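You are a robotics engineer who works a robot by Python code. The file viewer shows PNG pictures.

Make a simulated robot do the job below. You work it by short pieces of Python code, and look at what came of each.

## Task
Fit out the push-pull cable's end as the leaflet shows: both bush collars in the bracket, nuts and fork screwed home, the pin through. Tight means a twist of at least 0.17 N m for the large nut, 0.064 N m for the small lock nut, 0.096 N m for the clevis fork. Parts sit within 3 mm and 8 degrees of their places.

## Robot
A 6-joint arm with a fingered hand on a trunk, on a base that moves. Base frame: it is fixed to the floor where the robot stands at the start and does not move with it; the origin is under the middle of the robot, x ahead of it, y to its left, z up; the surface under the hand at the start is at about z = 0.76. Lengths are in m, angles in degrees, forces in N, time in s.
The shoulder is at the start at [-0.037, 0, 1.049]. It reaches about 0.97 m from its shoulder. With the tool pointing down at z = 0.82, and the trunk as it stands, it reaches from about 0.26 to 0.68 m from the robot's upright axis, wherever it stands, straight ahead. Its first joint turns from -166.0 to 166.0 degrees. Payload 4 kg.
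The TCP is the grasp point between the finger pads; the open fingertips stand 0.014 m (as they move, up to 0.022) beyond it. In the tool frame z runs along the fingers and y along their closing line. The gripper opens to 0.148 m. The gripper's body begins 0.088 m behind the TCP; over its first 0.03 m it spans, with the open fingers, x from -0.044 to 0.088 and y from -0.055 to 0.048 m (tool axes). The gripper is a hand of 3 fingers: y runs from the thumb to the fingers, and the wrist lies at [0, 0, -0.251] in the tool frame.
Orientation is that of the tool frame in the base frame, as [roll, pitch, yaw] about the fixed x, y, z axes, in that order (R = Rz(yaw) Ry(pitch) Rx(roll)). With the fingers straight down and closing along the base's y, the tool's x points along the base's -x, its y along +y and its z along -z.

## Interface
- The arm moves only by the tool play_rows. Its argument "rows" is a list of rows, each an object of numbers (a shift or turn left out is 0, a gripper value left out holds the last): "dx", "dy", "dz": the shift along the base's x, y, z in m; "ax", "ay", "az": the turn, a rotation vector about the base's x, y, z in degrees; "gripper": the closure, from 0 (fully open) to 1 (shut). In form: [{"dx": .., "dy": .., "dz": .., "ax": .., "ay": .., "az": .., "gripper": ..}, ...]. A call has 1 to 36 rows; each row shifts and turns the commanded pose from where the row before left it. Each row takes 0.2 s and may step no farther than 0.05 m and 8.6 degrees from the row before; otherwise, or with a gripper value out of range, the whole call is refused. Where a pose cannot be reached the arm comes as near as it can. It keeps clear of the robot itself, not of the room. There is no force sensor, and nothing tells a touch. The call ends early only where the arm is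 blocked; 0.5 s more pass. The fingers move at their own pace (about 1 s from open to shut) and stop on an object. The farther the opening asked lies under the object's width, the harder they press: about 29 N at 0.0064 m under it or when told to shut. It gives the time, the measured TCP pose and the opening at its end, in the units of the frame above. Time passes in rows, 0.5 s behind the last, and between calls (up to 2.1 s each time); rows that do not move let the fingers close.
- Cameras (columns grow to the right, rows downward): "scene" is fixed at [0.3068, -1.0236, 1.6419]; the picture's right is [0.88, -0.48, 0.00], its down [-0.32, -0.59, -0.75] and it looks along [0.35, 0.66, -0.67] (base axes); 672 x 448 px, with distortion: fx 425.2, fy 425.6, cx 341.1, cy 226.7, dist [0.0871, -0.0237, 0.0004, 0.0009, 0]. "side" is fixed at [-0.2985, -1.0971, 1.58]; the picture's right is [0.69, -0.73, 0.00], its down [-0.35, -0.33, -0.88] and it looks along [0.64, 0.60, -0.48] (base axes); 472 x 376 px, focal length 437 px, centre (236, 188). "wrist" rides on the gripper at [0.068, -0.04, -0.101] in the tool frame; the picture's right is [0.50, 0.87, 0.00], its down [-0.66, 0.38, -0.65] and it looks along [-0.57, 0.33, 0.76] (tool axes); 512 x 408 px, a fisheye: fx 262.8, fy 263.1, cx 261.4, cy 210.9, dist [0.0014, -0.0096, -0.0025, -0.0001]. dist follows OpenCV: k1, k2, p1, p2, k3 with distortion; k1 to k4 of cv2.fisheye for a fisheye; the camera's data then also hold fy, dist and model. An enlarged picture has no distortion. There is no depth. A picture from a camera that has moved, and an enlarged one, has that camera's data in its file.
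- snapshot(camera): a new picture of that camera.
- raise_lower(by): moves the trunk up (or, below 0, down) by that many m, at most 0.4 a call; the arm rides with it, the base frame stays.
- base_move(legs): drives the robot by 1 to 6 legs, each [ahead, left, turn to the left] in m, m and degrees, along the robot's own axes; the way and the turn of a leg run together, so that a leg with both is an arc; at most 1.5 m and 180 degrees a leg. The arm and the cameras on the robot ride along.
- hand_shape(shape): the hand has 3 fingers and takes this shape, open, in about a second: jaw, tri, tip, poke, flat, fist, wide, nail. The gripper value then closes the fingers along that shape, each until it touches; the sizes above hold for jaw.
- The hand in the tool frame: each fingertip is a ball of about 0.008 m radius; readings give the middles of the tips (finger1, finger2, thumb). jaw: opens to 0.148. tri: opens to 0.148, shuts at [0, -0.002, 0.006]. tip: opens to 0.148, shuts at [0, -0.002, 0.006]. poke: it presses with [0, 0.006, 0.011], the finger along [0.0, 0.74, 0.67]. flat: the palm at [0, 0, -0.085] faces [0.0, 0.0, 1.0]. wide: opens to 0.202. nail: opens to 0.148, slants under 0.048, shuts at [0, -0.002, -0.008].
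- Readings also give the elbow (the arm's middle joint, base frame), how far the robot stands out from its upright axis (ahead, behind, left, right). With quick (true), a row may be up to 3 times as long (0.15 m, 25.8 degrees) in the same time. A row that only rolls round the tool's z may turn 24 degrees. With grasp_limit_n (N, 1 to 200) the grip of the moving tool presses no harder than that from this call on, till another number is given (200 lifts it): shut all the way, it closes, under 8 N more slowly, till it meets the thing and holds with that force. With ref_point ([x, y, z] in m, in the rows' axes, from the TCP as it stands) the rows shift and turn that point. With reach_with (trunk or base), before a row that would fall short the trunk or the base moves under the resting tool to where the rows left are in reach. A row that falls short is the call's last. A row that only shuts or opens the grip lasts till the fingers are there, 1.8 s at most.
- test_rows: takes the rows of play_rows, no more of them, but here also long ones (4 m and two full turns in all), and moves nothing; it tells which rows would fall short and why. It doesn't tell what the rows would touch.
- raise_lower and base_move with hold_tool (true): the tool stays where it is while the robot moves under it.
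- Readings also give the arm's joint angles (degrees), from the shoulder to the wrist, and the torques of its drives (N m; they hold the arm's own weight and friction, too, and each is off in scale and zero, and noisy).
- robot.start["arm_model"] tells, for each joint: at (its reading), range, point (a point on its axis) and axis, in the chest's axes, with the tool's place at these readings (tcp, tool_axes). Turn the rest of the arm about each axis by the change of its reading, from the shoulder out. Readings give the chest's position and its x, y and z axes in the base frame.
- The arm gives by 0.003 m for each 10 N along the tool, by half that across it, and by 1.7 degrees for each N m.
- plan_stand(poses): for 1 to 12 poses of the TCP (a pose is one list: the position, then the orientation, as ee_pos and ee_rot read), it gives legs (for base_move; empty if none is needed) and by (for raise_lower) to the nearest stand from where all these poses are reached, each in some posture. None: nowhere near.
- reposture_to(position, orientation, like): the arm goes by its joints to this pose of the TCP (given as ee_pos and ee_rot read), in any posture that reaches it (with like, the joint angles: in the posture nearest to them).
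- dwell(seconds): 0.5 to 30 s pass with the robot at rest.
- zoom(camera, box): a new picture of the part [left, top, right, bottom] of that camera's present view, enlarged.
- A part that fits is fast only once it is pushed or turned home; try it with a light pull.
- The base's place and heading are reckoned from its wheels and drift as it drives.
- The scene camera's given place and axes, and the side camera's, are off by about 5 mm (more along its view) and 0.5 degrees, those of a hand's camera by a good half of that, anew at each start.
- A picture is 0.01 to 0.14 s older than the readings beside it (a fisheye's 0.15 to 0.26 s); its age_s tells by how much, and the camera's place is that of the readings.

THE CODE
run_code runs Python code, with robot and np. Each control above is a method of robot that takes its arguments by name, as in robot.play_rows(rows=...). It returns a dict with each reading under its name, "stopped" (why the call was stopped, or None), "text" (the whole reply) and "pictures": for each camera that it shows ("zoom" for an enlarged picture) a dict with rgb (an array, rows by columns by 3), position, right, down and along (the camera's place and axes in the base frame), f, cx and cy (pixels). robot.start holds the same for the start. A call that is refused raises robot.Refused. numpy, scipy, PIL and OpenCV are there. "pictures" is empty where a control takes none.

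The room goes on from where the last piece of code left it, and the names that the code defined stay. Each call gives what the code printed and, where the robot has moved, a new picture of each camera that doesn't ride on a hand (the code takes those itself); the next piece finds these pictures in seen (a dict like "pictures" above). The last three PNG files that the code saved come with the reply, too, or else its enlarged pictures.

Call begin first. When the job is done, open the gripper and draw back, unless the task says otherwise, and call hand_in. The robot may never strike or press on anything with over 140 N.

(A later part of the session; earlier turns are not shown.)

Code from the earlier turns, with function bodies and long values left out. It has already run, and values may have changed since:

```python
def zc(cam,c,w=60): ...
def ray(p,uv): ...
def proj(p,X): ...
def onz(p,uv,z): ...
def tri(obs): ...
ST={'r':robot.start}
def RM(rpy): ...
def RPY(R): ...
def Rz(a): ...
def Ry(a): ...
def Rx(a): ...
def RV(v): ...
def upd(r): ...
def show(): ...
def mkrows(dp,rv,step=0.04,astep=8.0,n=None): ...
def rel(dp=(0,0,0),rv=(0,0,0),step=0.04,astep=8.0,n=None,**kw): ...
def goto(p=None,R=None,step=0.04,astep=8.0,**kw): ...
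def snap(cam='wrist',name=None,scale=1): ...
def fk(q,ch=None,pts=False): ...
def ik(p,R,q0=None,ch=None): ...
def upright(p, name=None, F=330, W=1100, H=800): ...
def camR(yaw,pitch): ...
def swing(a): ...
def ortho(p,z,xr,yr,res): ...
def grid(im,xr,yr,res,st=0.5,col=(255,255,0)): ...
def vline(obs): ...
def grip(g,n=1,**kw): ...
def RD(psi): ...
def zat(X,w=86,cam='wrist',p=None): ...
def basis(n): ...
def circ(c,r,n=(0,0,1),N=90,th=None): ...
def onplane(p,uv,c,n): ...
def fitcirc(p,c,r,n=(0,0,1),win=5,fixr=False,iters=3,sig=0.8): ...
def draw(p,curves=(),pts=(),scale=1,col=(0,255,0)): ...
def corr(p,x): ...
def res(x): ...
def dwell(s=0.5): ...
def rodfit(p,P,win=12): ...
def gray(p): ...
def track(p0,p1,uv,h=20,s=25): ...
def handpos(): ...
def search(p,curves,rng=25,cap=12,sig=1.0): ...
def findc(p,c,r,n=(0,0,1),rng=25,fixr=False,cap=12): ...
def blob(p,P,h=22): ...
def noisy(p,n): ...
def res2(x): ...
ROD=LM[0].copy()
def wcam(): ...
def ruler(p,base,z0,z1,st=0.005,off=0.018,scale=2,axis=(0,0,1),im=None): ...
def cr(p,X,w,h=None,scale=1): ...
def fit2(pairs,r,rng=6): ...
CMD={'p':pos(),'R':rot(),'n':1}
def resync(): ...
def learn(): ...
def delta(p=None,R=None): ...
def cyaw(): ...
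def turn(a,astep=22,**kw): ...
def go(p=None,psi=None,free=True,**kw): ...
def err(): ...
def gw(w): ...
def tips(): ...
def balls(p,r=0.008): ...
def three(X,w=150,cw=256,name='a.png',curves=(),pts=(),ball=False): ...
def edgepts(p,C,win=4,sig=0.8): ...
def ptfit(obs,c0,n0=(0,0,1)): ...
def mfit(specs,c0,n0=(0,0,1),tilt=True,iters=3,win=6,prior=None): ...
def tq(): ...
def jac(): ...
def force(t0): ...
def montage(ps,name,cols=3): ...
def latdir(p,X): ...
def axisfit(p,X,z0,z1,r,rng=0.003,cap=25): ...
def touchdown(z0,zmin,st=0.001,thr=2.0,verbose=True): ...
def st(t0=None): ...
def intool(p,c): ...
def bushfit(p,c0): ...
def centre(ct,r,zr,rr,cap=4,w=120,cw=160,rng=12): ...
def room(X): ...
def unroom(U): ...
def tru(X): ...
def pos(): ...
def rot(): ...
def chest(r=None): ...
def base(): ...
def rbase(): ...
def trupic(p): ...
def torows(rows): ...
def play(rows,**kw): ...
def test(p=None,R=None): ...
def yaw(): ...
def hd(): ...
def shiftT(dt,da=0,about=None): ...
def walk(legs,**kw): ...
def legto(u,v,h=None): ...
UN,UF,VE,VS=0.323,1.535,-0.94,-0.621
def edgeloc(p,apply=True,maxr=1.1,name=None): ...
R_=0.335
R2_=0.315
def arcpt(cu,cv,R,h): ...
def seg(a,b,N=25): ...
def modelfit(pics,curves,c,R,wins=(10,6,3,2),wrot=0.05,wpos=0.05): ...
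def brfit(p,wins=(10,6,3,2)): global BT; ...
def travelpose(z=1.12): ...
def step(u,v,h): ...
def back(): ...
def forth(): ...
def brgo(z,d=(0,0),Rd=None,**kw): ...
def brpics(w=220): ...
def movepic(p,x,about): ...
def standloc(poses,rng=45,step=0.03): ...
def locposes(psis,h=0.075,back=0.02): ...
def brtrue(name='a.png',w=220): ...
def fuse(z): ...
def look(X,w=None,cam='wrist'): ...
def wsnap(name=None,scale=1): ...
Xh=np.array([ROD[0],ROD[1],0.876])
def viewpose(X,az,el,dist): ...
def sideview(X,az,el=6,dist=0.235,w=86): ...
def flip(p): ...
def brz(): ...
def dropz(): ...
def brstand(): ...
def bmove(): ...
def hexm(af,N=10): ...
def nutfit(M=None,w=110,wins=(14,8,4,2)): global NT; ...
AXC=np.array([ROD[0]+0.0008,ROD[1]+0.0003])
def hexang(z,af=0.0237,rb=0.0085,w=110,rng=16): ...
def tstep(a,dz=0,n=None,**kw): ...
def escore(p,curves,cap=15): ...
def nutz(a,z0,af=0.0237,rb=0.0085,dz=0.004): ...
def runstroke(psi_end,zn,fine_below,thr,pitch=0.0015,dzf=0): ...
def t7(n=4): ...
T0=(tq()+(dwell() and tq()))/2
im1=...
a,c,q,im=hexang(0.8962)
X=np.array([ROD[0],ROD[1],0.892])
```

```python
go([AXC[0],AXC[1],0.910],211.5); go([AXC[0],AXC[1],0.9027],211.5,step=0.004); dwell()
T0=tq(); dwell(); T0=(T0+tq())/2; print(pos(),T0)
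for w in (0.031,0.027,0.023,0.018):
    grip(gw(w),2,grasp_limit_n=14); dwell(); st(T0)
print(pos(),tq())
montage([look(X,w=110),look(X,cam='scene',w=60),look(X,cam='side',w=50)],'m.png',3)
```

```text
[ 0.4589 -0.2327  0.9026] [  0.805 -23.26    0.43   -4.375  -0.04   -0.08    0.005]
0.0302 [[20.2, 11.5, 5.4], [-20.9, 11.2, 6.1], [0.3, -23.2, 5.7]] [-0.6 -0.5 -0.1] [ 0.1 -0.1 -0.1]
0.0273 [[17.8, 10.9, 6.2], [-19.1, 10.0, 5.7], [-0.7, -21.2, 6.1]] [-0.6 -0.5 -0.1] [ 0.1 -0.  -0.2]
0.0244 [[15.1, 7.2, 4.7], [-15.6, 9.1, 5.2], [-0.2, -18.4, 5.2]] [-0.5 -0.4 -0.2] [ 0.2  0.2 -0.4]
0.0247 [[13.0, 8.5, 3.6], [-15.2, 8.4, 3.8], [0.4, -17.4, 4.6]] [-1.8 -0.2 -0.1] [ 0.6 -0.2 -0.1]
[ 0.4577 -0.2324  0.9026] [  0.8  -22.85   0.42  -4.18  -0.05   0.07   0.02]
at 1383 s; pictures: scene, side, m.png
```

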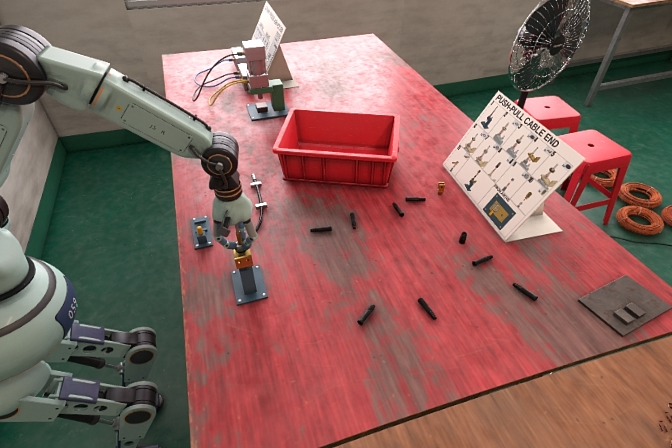

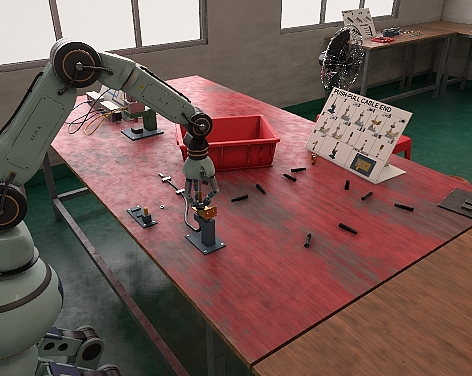

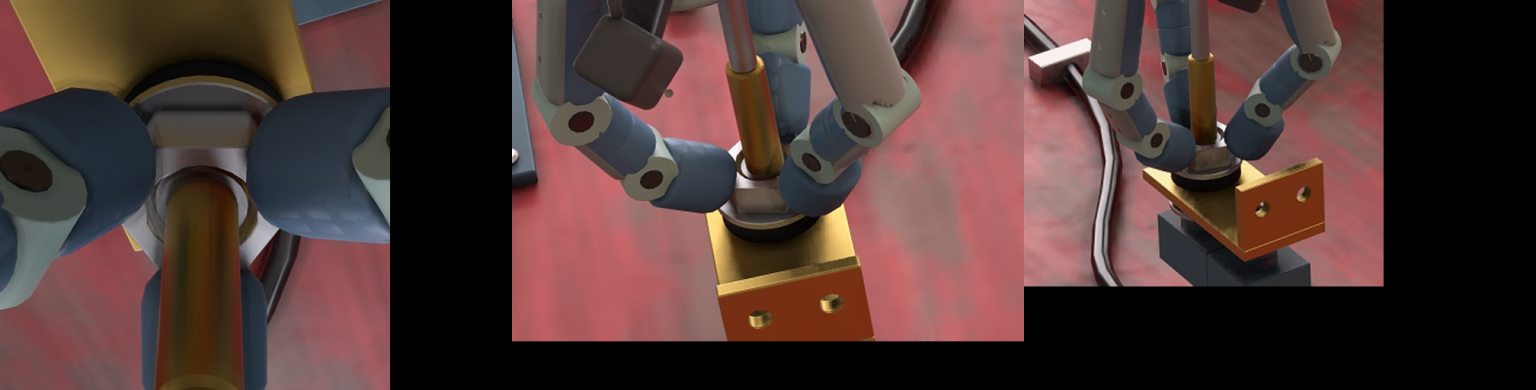

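```python
ims=[look(X,w=110)]
for i in range(4):
    F=tstep(-6); print('   t7',round(t7(2),3),np.round(np.array(ST['r']['fingertips'])*1000,1).tolist())
    if abs(tq()[6])>0.36: break
ims.append(look(X,w=110))
a,c,q,im=hexang(0.8962); print(a,c,q)
montage(ims+[look(X,cam='scene',w=60)],'m.png',3)
```

```text
psi 205.5 z 0.9027 t7 0.13 F [-1.9  1.7  7.8] w 0.0226 lag 0.58
   t7 0.135 [[12.7, 5.9, 2.9], [-12.5, 7.9, 3.2], [0.0, -12.3, 2.4]]
psi 199.5 z 0.9027 t7 0.19 F [1.2 2.5 7.3] w 0.0234 lag 0.38
   t7 0.2 [[14.2, 6.2, 2.9], [-12.2, 8.7, 2.6], [-0.3, -13.1, 2.8]]
psi 193.5 z 0.9027 t7 0.23 F [-0.5 -0.1  7.2] w 0.0238 lag 0.48
   t7 0.215 [[14.9, 4.8, 2.1], [-10.9, 9.2, 2.3], [-0.3, -13.1, 2.8]]
psi 187.5 z 0.9027 t7 0.21 F [-0.1  1.9  7.9] w 0.0239 lag 0.48
   t7 0.19 [[14.9, 4.8, 2.1], [-10.5, 10.7, 3.4], [-0.3, -13.1, 2.8]]
50.18896659196755 [ 0.4595 -0.2311  0.8945] 0.8095238095238095
at 1391 s; pictures: scene, side, m.png
```

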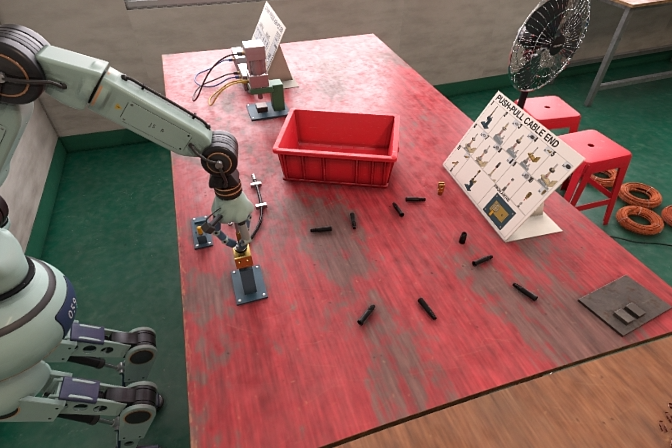

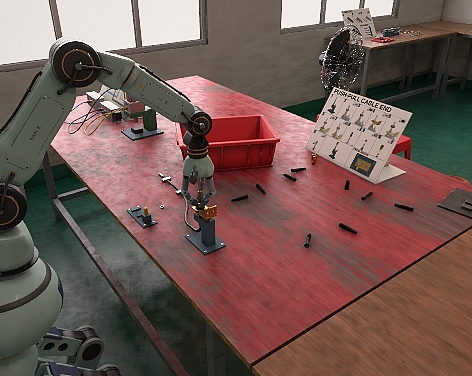

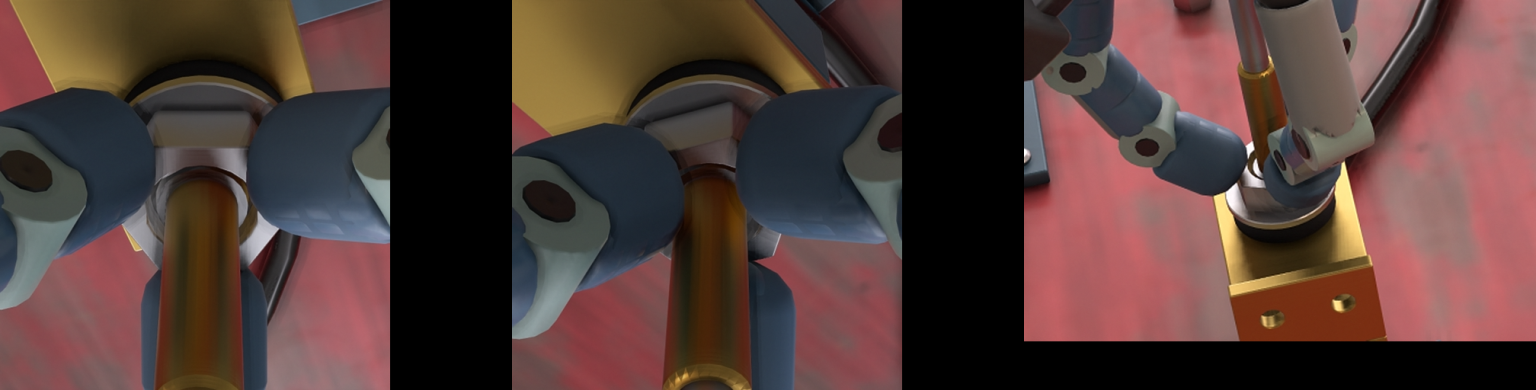

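```python
grip(gw(0.036),2); dwell()
a,c,q,im=hexang(0.8962); print(a,c,q)
psi=30+a+(180 if a<25 else 120)
if psi+60<238: psi+=60
print(psi)
go([AXC[0],AXC[1],0.912],psi); go([AXC[0],AXC[1],0.9045],psi,step=0.004); dwell()
T0=tq(); dwell(); T0=(T0+tq())/2; print(pos(),T0)
grip(gw(0.029),2,grasp_limit_n=18); dwell(); st(T0)
for z in (0.9030,0.9015):
    go([AXC[0],AXC[1],z],psi,free=False); st(T0); print(pos())
montage([im,look(X,w=110),look(X,cam='scene',w=50),look(X,cam='side',w=40)],'m.png',2)
```

```text
56.27870236311709 [ 0.4608 -0.2317  0.8949] 1.0
206.27870236311708
[ 0.4586 -0.2336  0.9035] [  0.81  -23.355   0.42   -4.45   -0.03   -0.045   0.03 ]
0.0303 [[19.6, 10.7, 5.7], [-19.6, 11.8, 5.2], [0.0, -22.5, 5.8]] [-0.9 -1.1 -1.5] [0.  0.1 0.4]
0.0303 [[19.6, 10.7, 5.7], [-19.6, 11.8, 5.2], [0.0, -22.5, 5.8]] [-0.4 -1.3 -1.3] [-0.  -0.2  0.3]
[ 0.4592 -0.2335  0.9017]
0.0303 [[19.6, 10.7, 5.7], [-19.6, 11.8, 5.2], [0.0, -22.5, 5.8]] [ 0.9 -1.4 -1.8] [-0.1  0.  -0. ]
[ 0.4604 -0.2335  0.8997]
at 1400 s; pictures: scene, side, m.png
```

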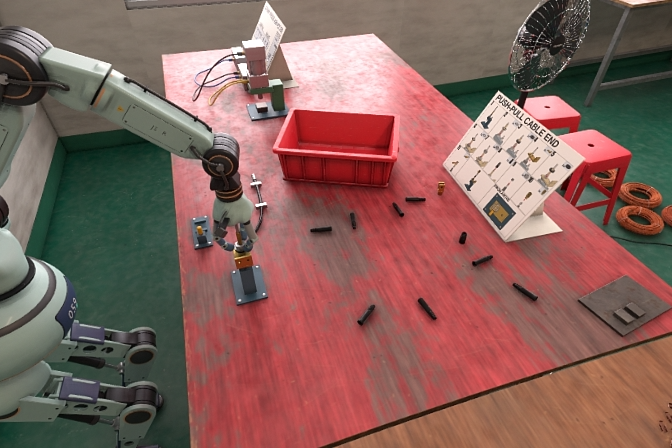

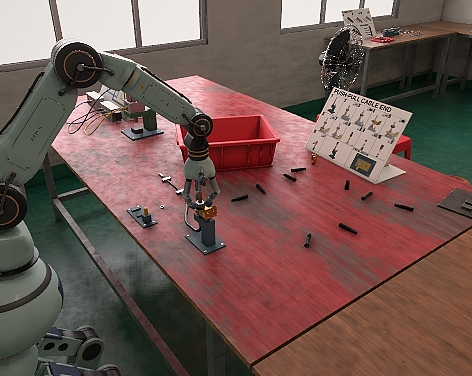

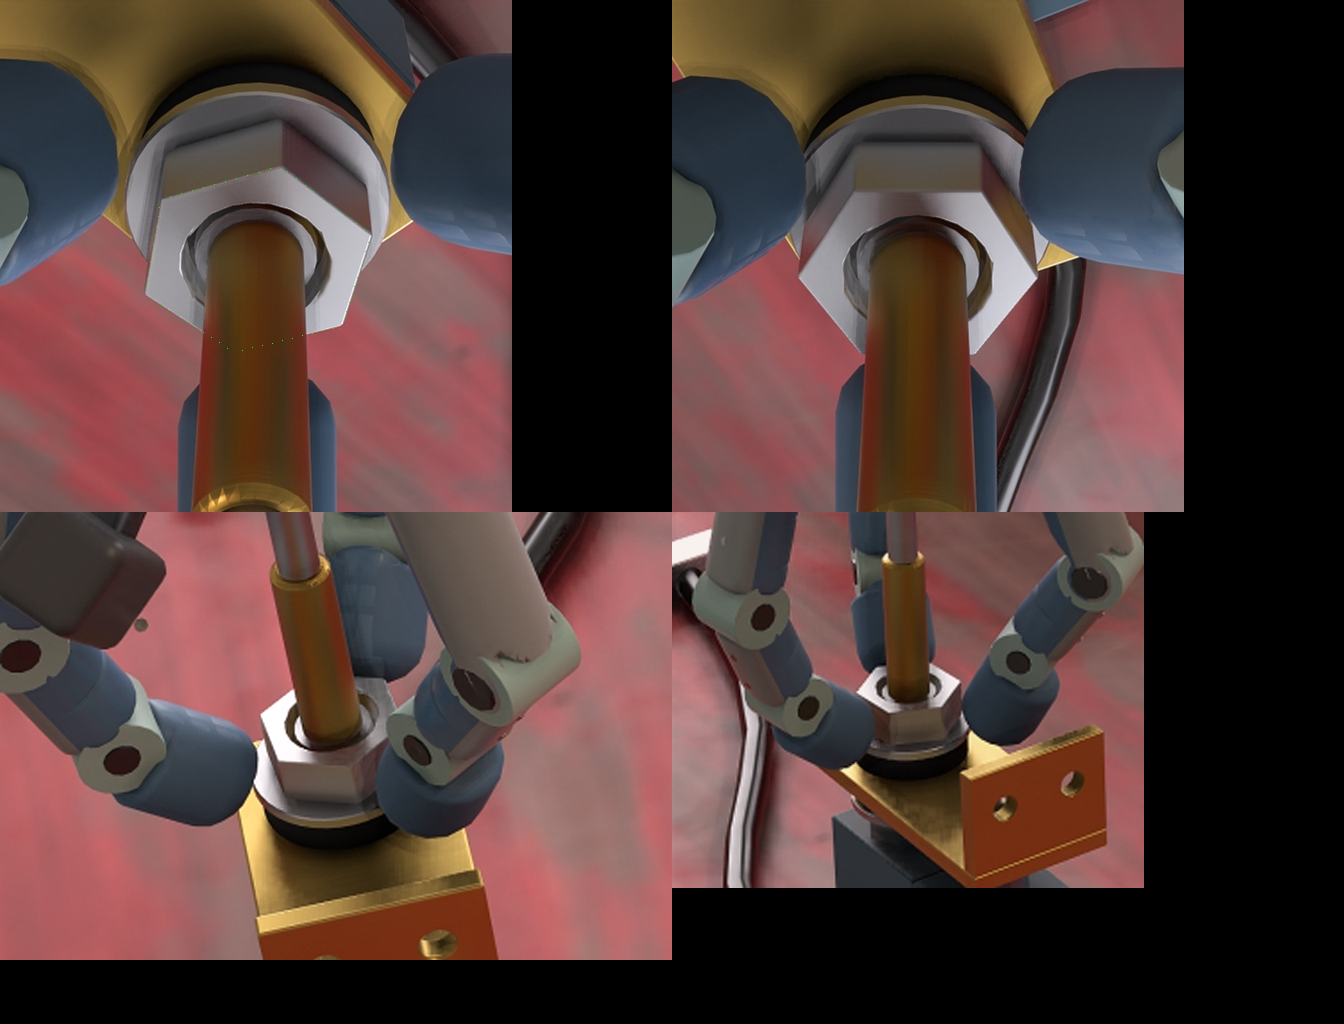

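```python
for w in (0.026,0.022,0.017):
    grip(gw(w),2,grasp_limit_n=18); dwell(); st(T0)
print(pos(),tq())
ims=[look(X,w=110),look(X,cam='scene',w=50),look(X,cam='side',w=40)]
for i in range(3):
    F=tstep(-5); print('   t7',round(t7(2),3),np.round(np.array(ST['r']['fingertips'])*1000,1).tolist())
    if abs(tq()[6])>0.36: break
a,c,q,im=hexang(0.8962); print(a,c,q)
montage(ims+[im,look(X,cam='scene',w=50),look(X,cam='side',w=40)],'m.png',3)
```

```text
0.0266 [[16.4, 10.4, 6.7], [-16.5, 9.8, 5.3], [0.0, -19.0, 4.7]] [ 0.8 -1.3 -1.4] [-0.2  0.6  0.7]
0.0259 [[14.4, 9.0, 3.7], [-14.7, 8.8, 4.0], [-0.9, -17.2, 4.4]] [ 0.9 -1.2 -2.2] [-0.3  1.6  0.1]
0.0259 [[14.4, 9.0, 3.7], [-14.7, 8.8, 4.0], [-0.9, -17.2, 4.4]] [ 0.9 -1.2 -2.2] [-0.2  1.5 -0.5]
[ 0.4605 -0.2333  0.8993] [  1.65 -24.56   0.4   -4.81  -0.29  -0.24   0.01]
psi 201.3 z 0.9015 t7 0.05 F [ 0.2 -0.3 -0. ] w 0.026 lag 0.3
   t7 0.095 [[15.2, 7.8, 3.5], [-13.7, 8.8, 4.6], [-0.9, -17.2, 4.4]]
psi 196.3 z 0.9015 t7 0.24 F [-0.3 -1.  -1.7] w 0.0259 lag 0.6
   t7 0.2 [[15.0, 9.1, 4.7], [-14.9, 8.9, 4.2], [-0.9, -17.2, 4.4]]
psi 191.3 z 0.9015 t7 0.22 F [-2.8 -5.  -1.8] w 0.0259 lag 0.5
   t7 0.23 [[14.1, 10.0, 3.5], [-15.1, 9.8, 3.4], [-0.9, -17.2, 4.4]]
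48.17683493888353 [ 0.4608 -0.232   0.8953] 0.9090909090909091
at 1412 s; pictures: scene, side, m.png
```

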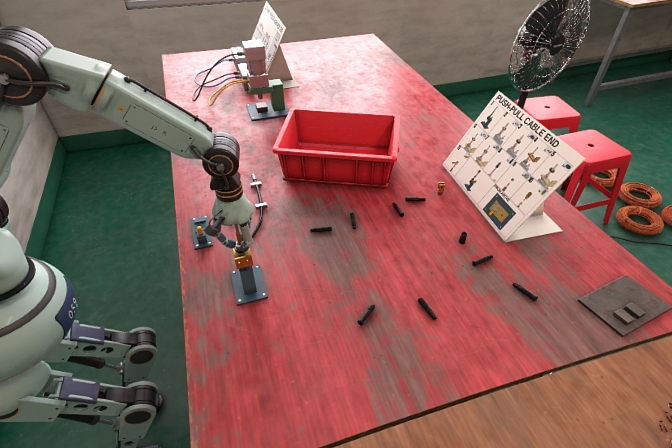

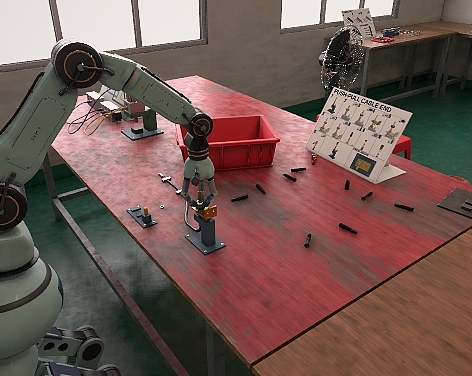

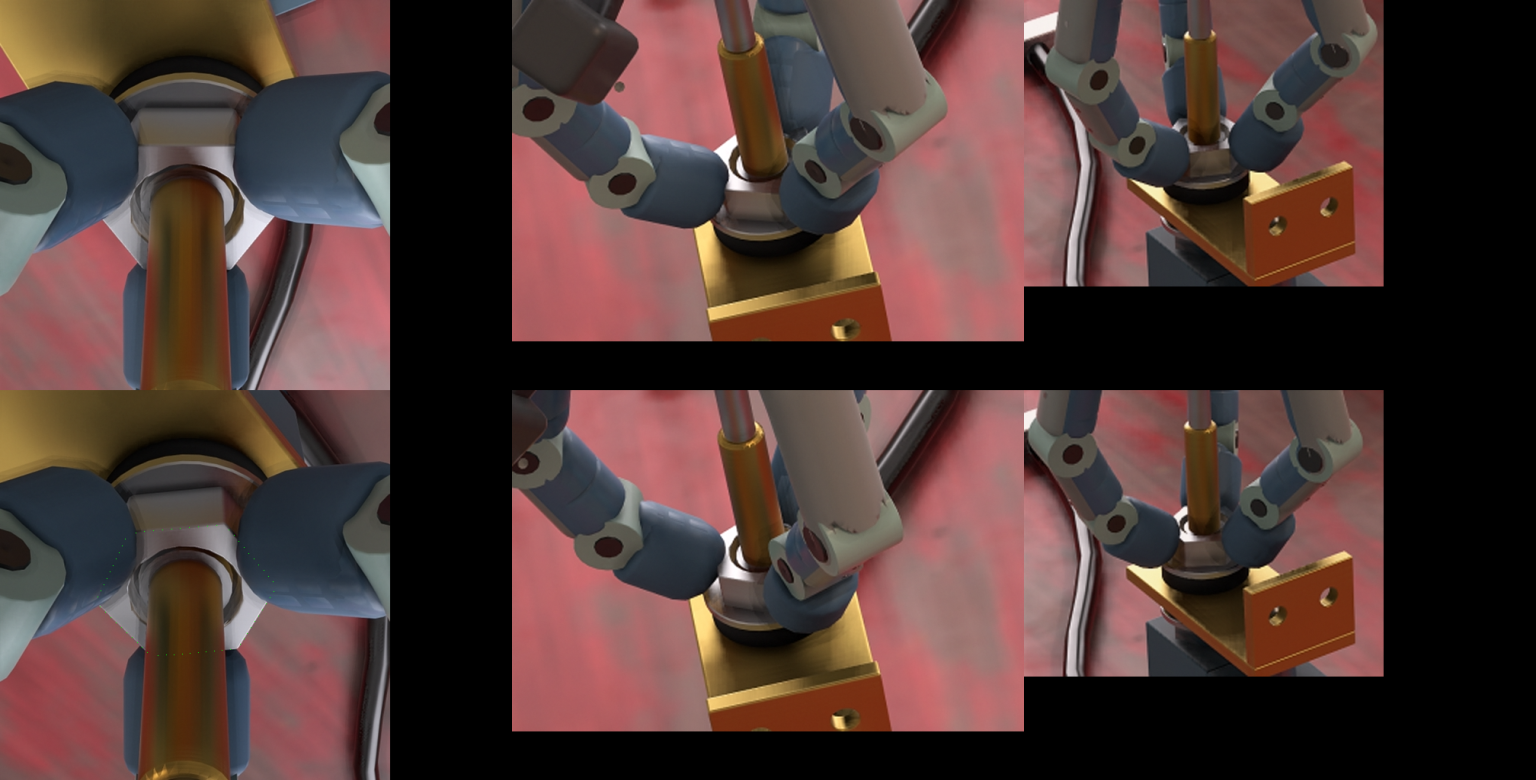

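```python
ims=[]
for i in range(6):
    F=tstep(-7); t=t7(2); a,c,q,im=hexang(0.8962)
    print('   t7',round(t,3),'nut',round(a,1),'rel',round(((a-(cyaw()-30))+30)%60-30,1),q,np.round(np.array(ST['r']['fingertips'])*1000,1).tolist())
    ims.append(im)
    if abs(t)>0.40 or F[2]>6: break
montage(ims,'m.png',3)
```

```text
psi 184.3 z 0.9015 t7 0.26 F [-3.2 -4.6 -1. ] w 0.026 lag 0.7
   t7 0.265 nut 41.8 rel 7.5 0.8571428571428571 [[15.2, 9.2, 3.9], [-15.1, 9.8, 3.4], [-0.9, -17.2, 4.4]]
psi 177.3 z 0.9015 t7 0.24 F [-1.1 -1.8 -0.1] w 0.026 lag 0.6
   t7 0.265 nut 36.4 rel 9.1 0.8947368421052632 [[15.2, 9.2, 3.9], [-15.1, 9.8, 3.4], [-0.9, -17.2, 4.4]]
psi 170.3 z 0.9015 t7 0.27 F [-1.8 -2.4 -0.2] w 0.0254 lag 0.8
   t7 0.275 nut 31.8 rel 11.6 0.9487179487179487 [[15.2, 9.2, 3.9], [-14.6, 8.8, 4.6], [-0.9, -17.2, 4.4]]
psi 163.3 z 0.9015 t7 0.27 F [-1.3 -3.2  0.3] w 0.0257 lag 0.7
   t7 0.295 nut 26.5 rel 13.2 1.0 [[14.4, 9.4, 3.6], [-14.6, 8.8, 4.6], [-0.9, -17.2, 4.4]]
psi 156.3 z 0.9015 t7 0.1 F [1.3 3.8 6.3] w 0.025 lag 0.1
   t7 0.05 nut 23.2 rel 16.9 0.8181818181818182 [[11.9, 10.3, 2.7], [-15.1, 4.4, 3.6], [0.0, -13.3, 2.2]]
at 1422 s; pictures: scene, side, m.png
```

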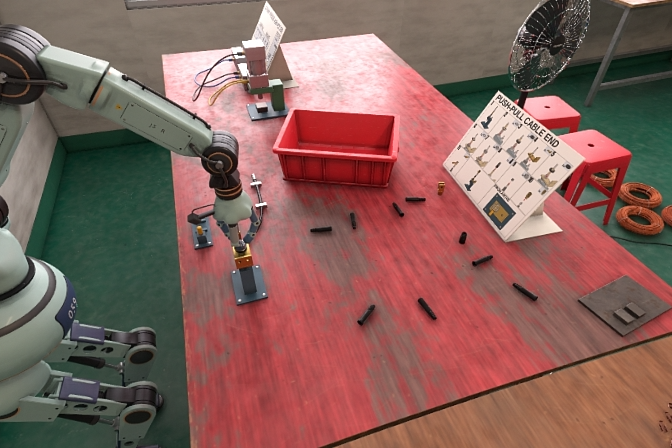

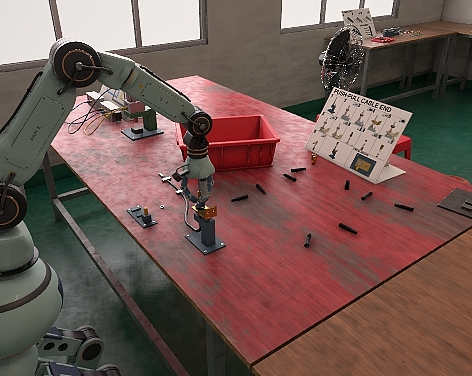

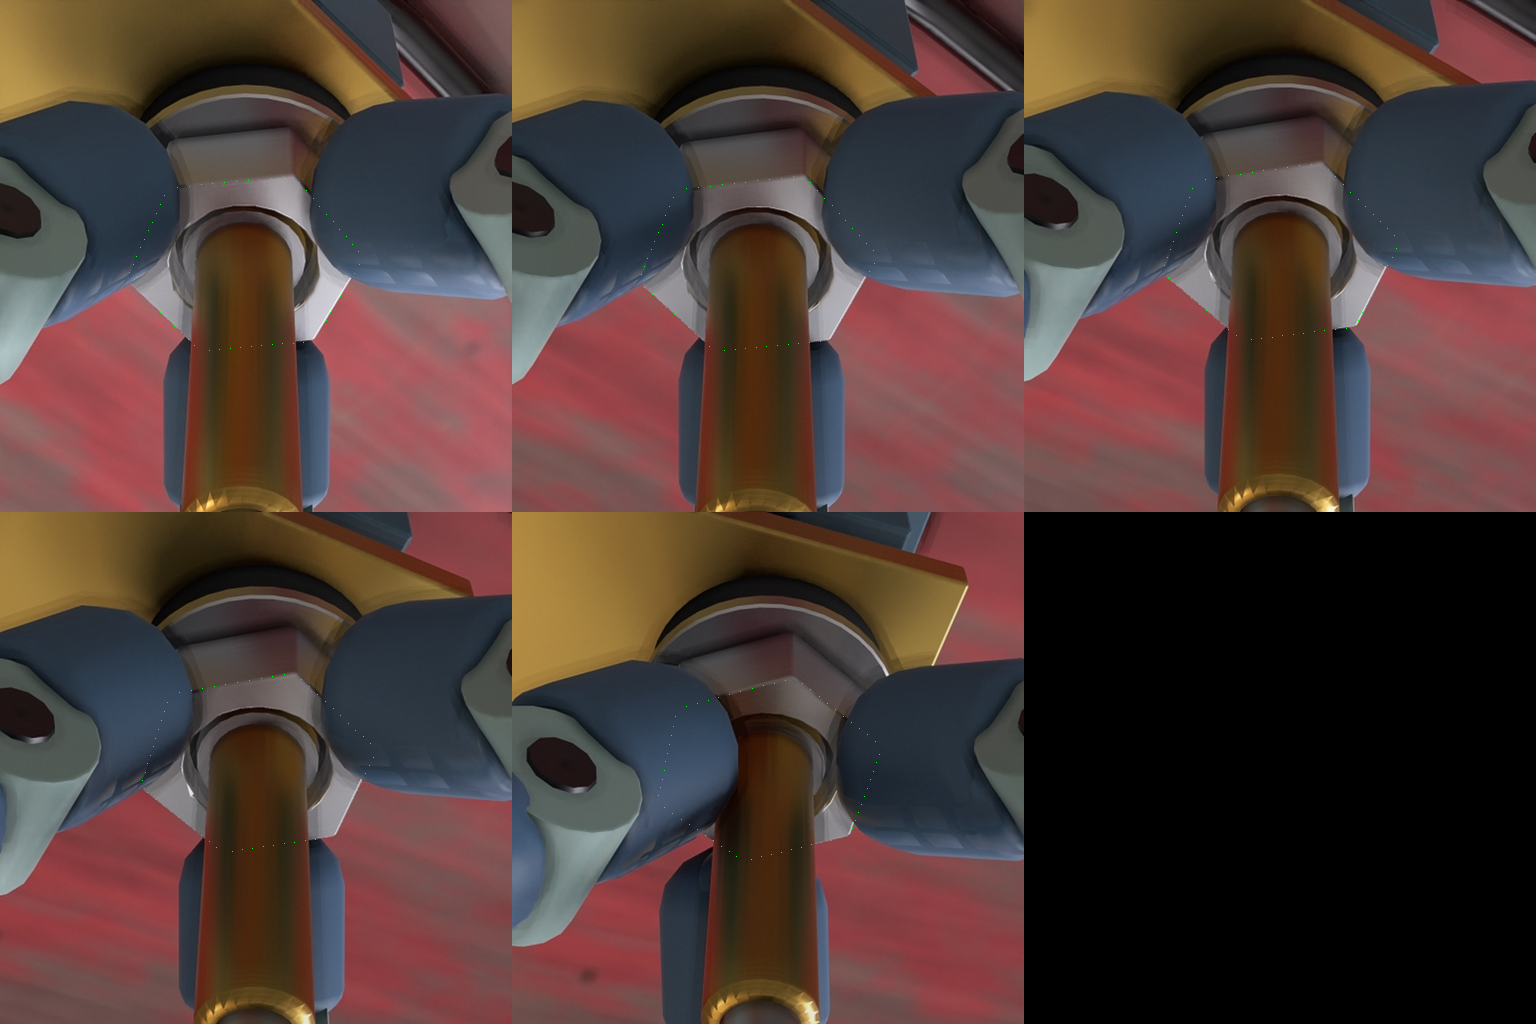

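```python
grip(gw(0.036),2,grasp_limit_n=200); dwell()
a,c,q,im=hexang(0.8962); print(a,c,q)
go([AXC[0],AXC[1],1.02],step=0.02)
go(None,110)
print(nutz(a,0.8962))
zl=robot.zoom(camera='scene',box=[436,84,592,248])['pictures']['zoom']['rgb']
from PIL import Image
Image.fromarray(zl).resize((zl.shape[1]*2,zl.shape[0]*2),Image.LANCZOS).save('leaf.png')
montage([im,look(X+[0,0,0.03],cam='scene',w=112),look(X+[0,0,0.03],cam='side',w=79)],'m.png',3)
```

```text
23.856252162679667 [ 0.4604 -0.2323  0.8949] 0.9824561403508771
[(np.float64(0.8961), np.float64(0.81)), (np.float64(0.8961), np.float64(0.8))]
at 1428 s; pictures: scene, side, leaf.png, m.png
```

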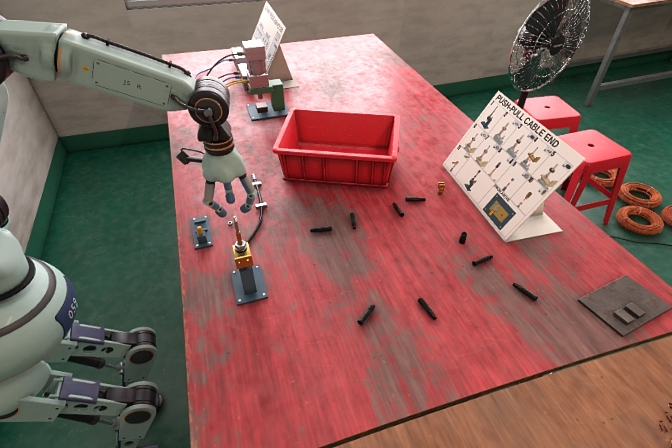

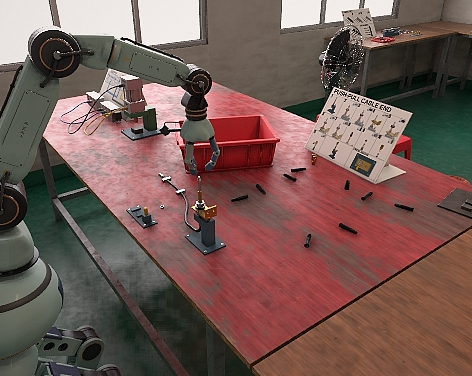

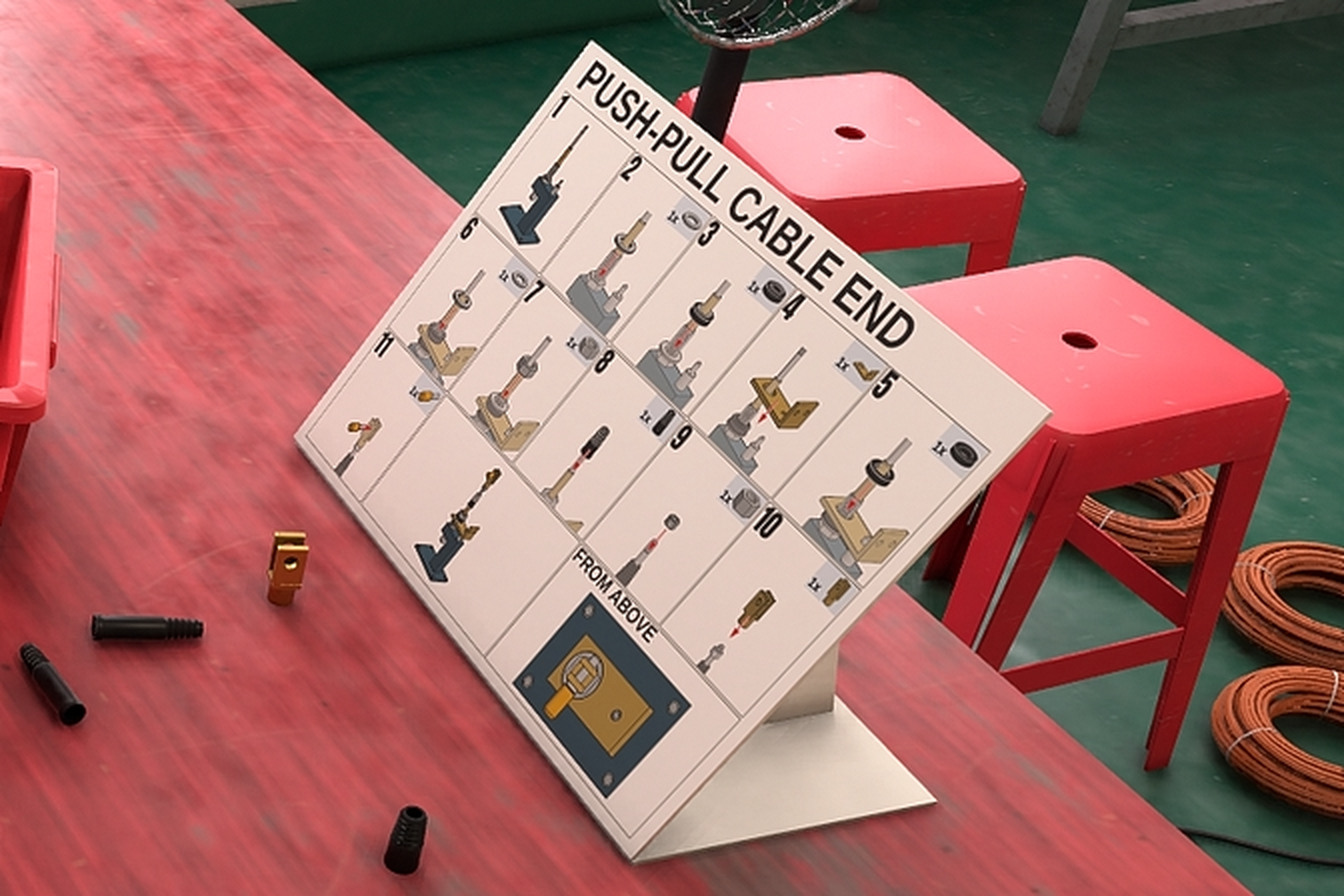

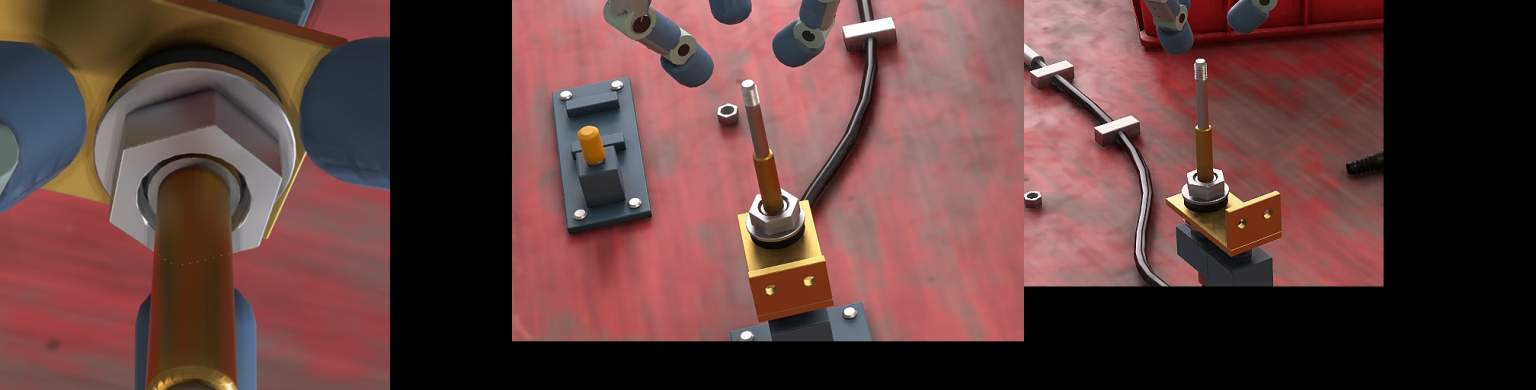

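```python
def zz(cam,box): return robot.zoom(camera=cam,box=box)['pictures']['zoom']['rgb']
def up(im,k): return np.array(Image.fromarray(im).resize((int(im.shape[1]*k),int(im.shape[0]*k)),Image.LANCZOS))
a=zz('scene',[466,150,542,200]); b=zz('side',[308,105,388,169]); 
Image.fromarray(up(a,2.2)).save('l1.png'); Image.fromarray(up(b,3)).save('l2.png')
montage([look([1.069,-0.394,0.78],cam='scene',w=40),look([1.069,-0.394,0.78],cam='side',w=30),look([1.159,-0.178,0.78],cam='scene',w=40),look([1.159,-0.178,0.78],cam='side',w=30)],'m.png',2)
```

```text
at 1428 s; pictures: l1.png, l2.png, m.png
```

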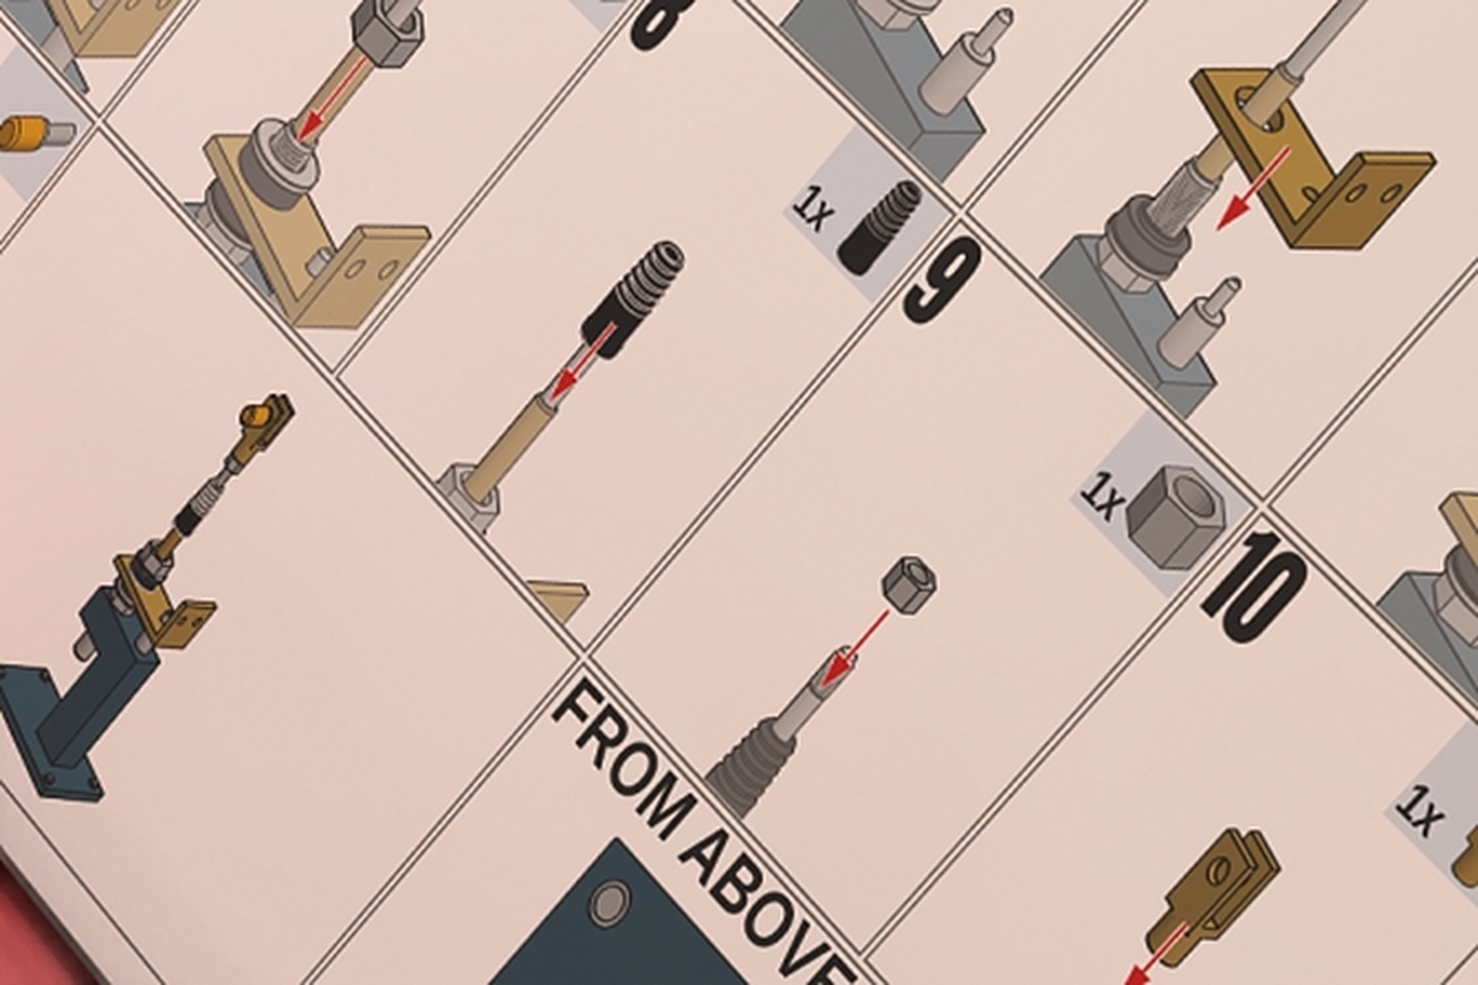

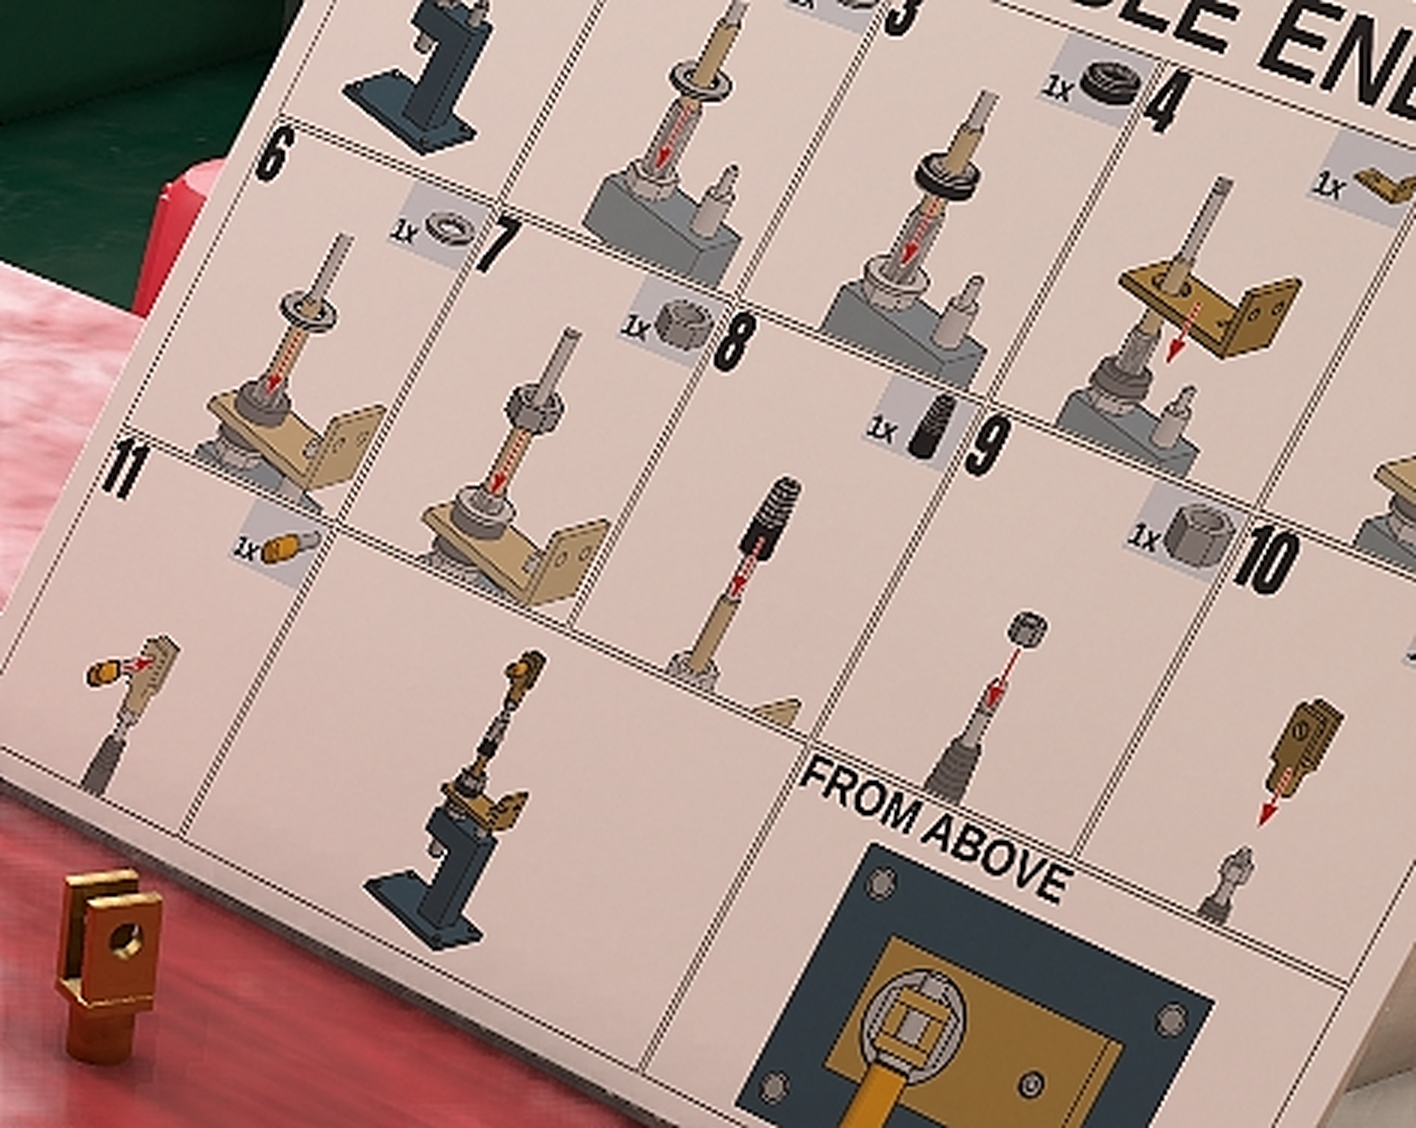

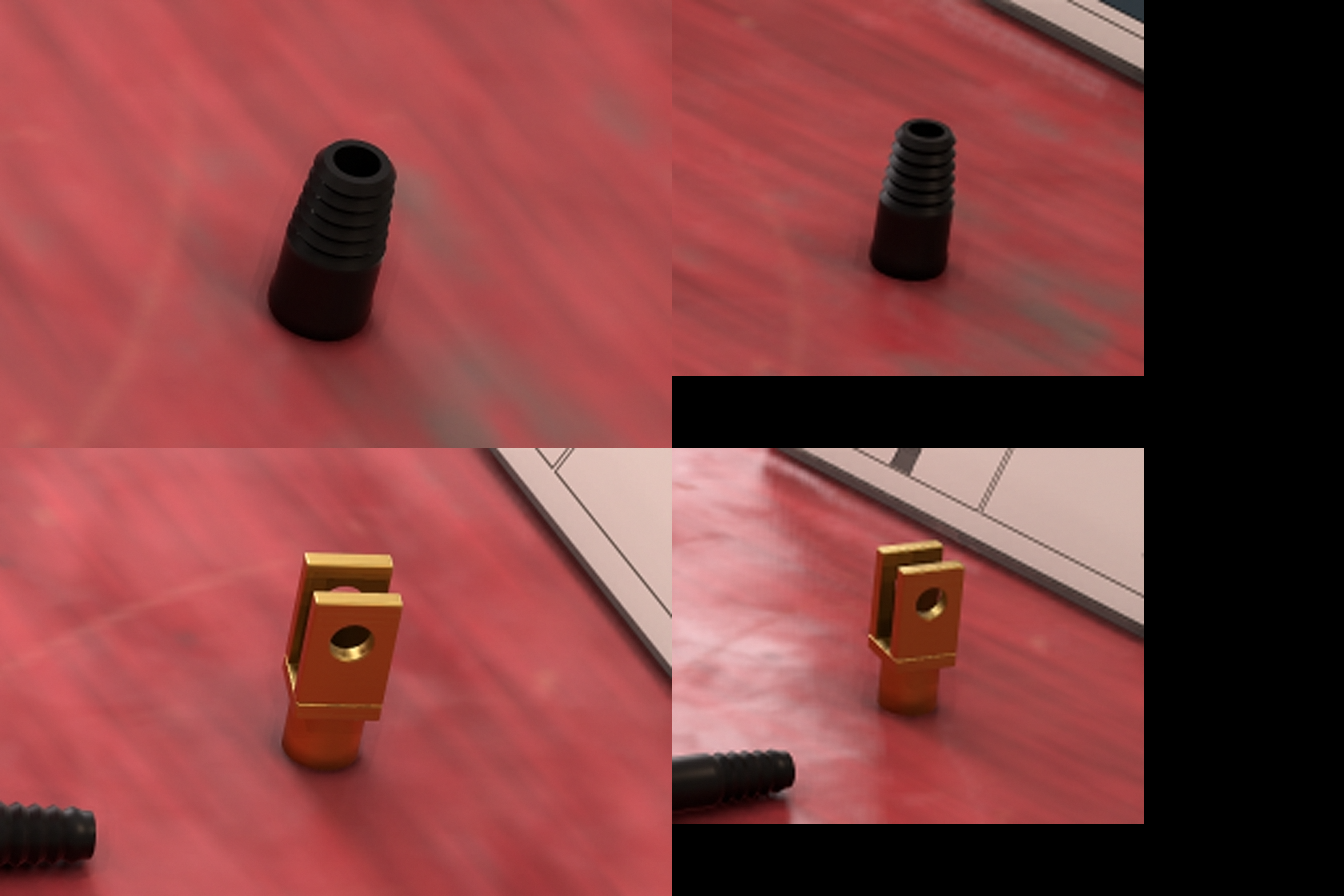

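```python
print(ST['r']['text'])
print(robot.start['arm_model'])
print(UN,UF,VE,VS,R_,R2_)
b=base()
for d in (0.70,0.74,0.78,0.85):
    p=np.r_[b[:2]+Rz(b[2])[:2,:2]@[d,0],0.79]
    print(d,test(p,RD(110)))
```

```text
time: 1428.4
ee_pos: [0.4287, -0.2305, 1.0188]
ee_rot: [-179.8, 0.2, 112.4]
grip_width: 0.0362
shape: tip
fingertips: [[0.0234, 0.0132, 0.0061], [-0.0236, 0.0133, 0.0053], [-0.0001, -0.0256, 0.006]]
joint angles: [9.1, 14.1, 0.0, 89.6, 1.5, 66.2, -39.8]
joint torques: [0.64, -21.58, 0.41, -4.98, 0.01, 0.0, 0.0]
elbow: [0.1121, -0.1337, 1.3744]
trunk travel left (down, up): [-0.2, 0.116]
robot x, y, heading: [-0.033, -0.0909, -7.9]
stands out: [0.539, 0.309, 0.356, 0.26]
chest position: [-0.0994, -0.08, 1.0548]
chest axes: [[0.9745, -0.1357, -0.1787], [0.1379, 0.9904, 0.0], [0.177, -0.0246, 0.9839]]
{'at': [26.84, -10.29, 0.0, 95.9, 4.65, 85.18, -116.85], 'range': [[-164.0, 164.0], [-84.0, 118.0], [0.0, 0.0], [2.0, 147.0], [-164.0, 164.0], [-115.0, 115.0], [-172.0, 172.0]], 'point': [[0.03, 0.0, -0.1675], [0.03, 0.0, 0.0], [0.0121, 0.0091, 0.1105], [0.0037, 0.0133, 0.3752], [0.0995, -0.0352, 0.4215], [0.3086, -0.141, 0.4395], [0.3211, -0.141, 0.3706]], 'axis': [[0.0, 0.0, -1.0], [0.4515, 0.8923, 0.0], [0.0, 0.0, 0.0], [0.4515, 0.8923, 0.0], [0.8897, -0.4501, 0.0765], [0.4444, 0.8922, 0.0809], [0.179, 0.0, -0.9839]], 'slides': [False, False, False, False, False, False, False], 'tcp': [0.3534, -0.1409, 0.1929], 'tool_axes': [[-0.9839, 0.0, -0.179], [0.0, 1.0, 0.0], [0.179, 0.0, -0.9839]]}
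0.323 1.535 -0.94 -0.621 0.335 0.315
0.7 would fall short: row 4 (row 4: the arm is stretched; short by 0.02 m and 0.0 degrees; the last pose is in reach with the trunk moved by 0.1 m; with reach_with the robot looks for a place from which the rows are in reach)
fingertips at the last pose, as now bent (base frame): [[0.664, -0.161, 0.784], [0.681, -0.204, 0.784], [0.636, -0.197, 0.784]]
0.74 would fall short: row 4 (row 4: the arm is stretched; short by 0.074 m and 0.0 degrees; no clear posture reaches the last pose from here; it does with the base 0.2 m ahead and 0.0 to the left; it does with the tool turned by [-12.0, -28.0, 0.0] degrees about the base axes; with reach_with the robot looks for a place from which the rows are in reach)
fingertips at the last pose, as now bent (base frame): [[0.703, -0.167, 0.784], [0.721, -0.209, 0.784], [0.676, -0.203, 0.784]]
0.78 would fall short: row 3, 4 (row 3: the arm is stretched; short by 0.025 m and 0.0 degrees; no clear posture reaches the last pose from here; it does with the base 0.2 m ahead and 0.0 to the left; with reach_with the robot looks for a place from which the rows are in reach)
fingertips at the last pose, as now bent (base frame): [[0.743, -0.172, 0.784], [0.76, -0.215, 0.784], [0.716, -0.208, 0.784]]
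0.85 would fall short: row 3, 4, 5 (row 3: the arm is stretched; short by 0.025 m and 0.0 degrees; no clear posture reaches the last pose from here; it does with the base 0.3 m ahead and 0.0 to the left; with reach_with the robot looks for a place from which the rows are in reach)
fingertips at the last pose, as now bent (base frame): [[0.812, -0.182, 0.784], [0.83, -0.224, 0.784], [0.785, -0.218, 0.784]]
at 1428 s; pictures: scene, side
```

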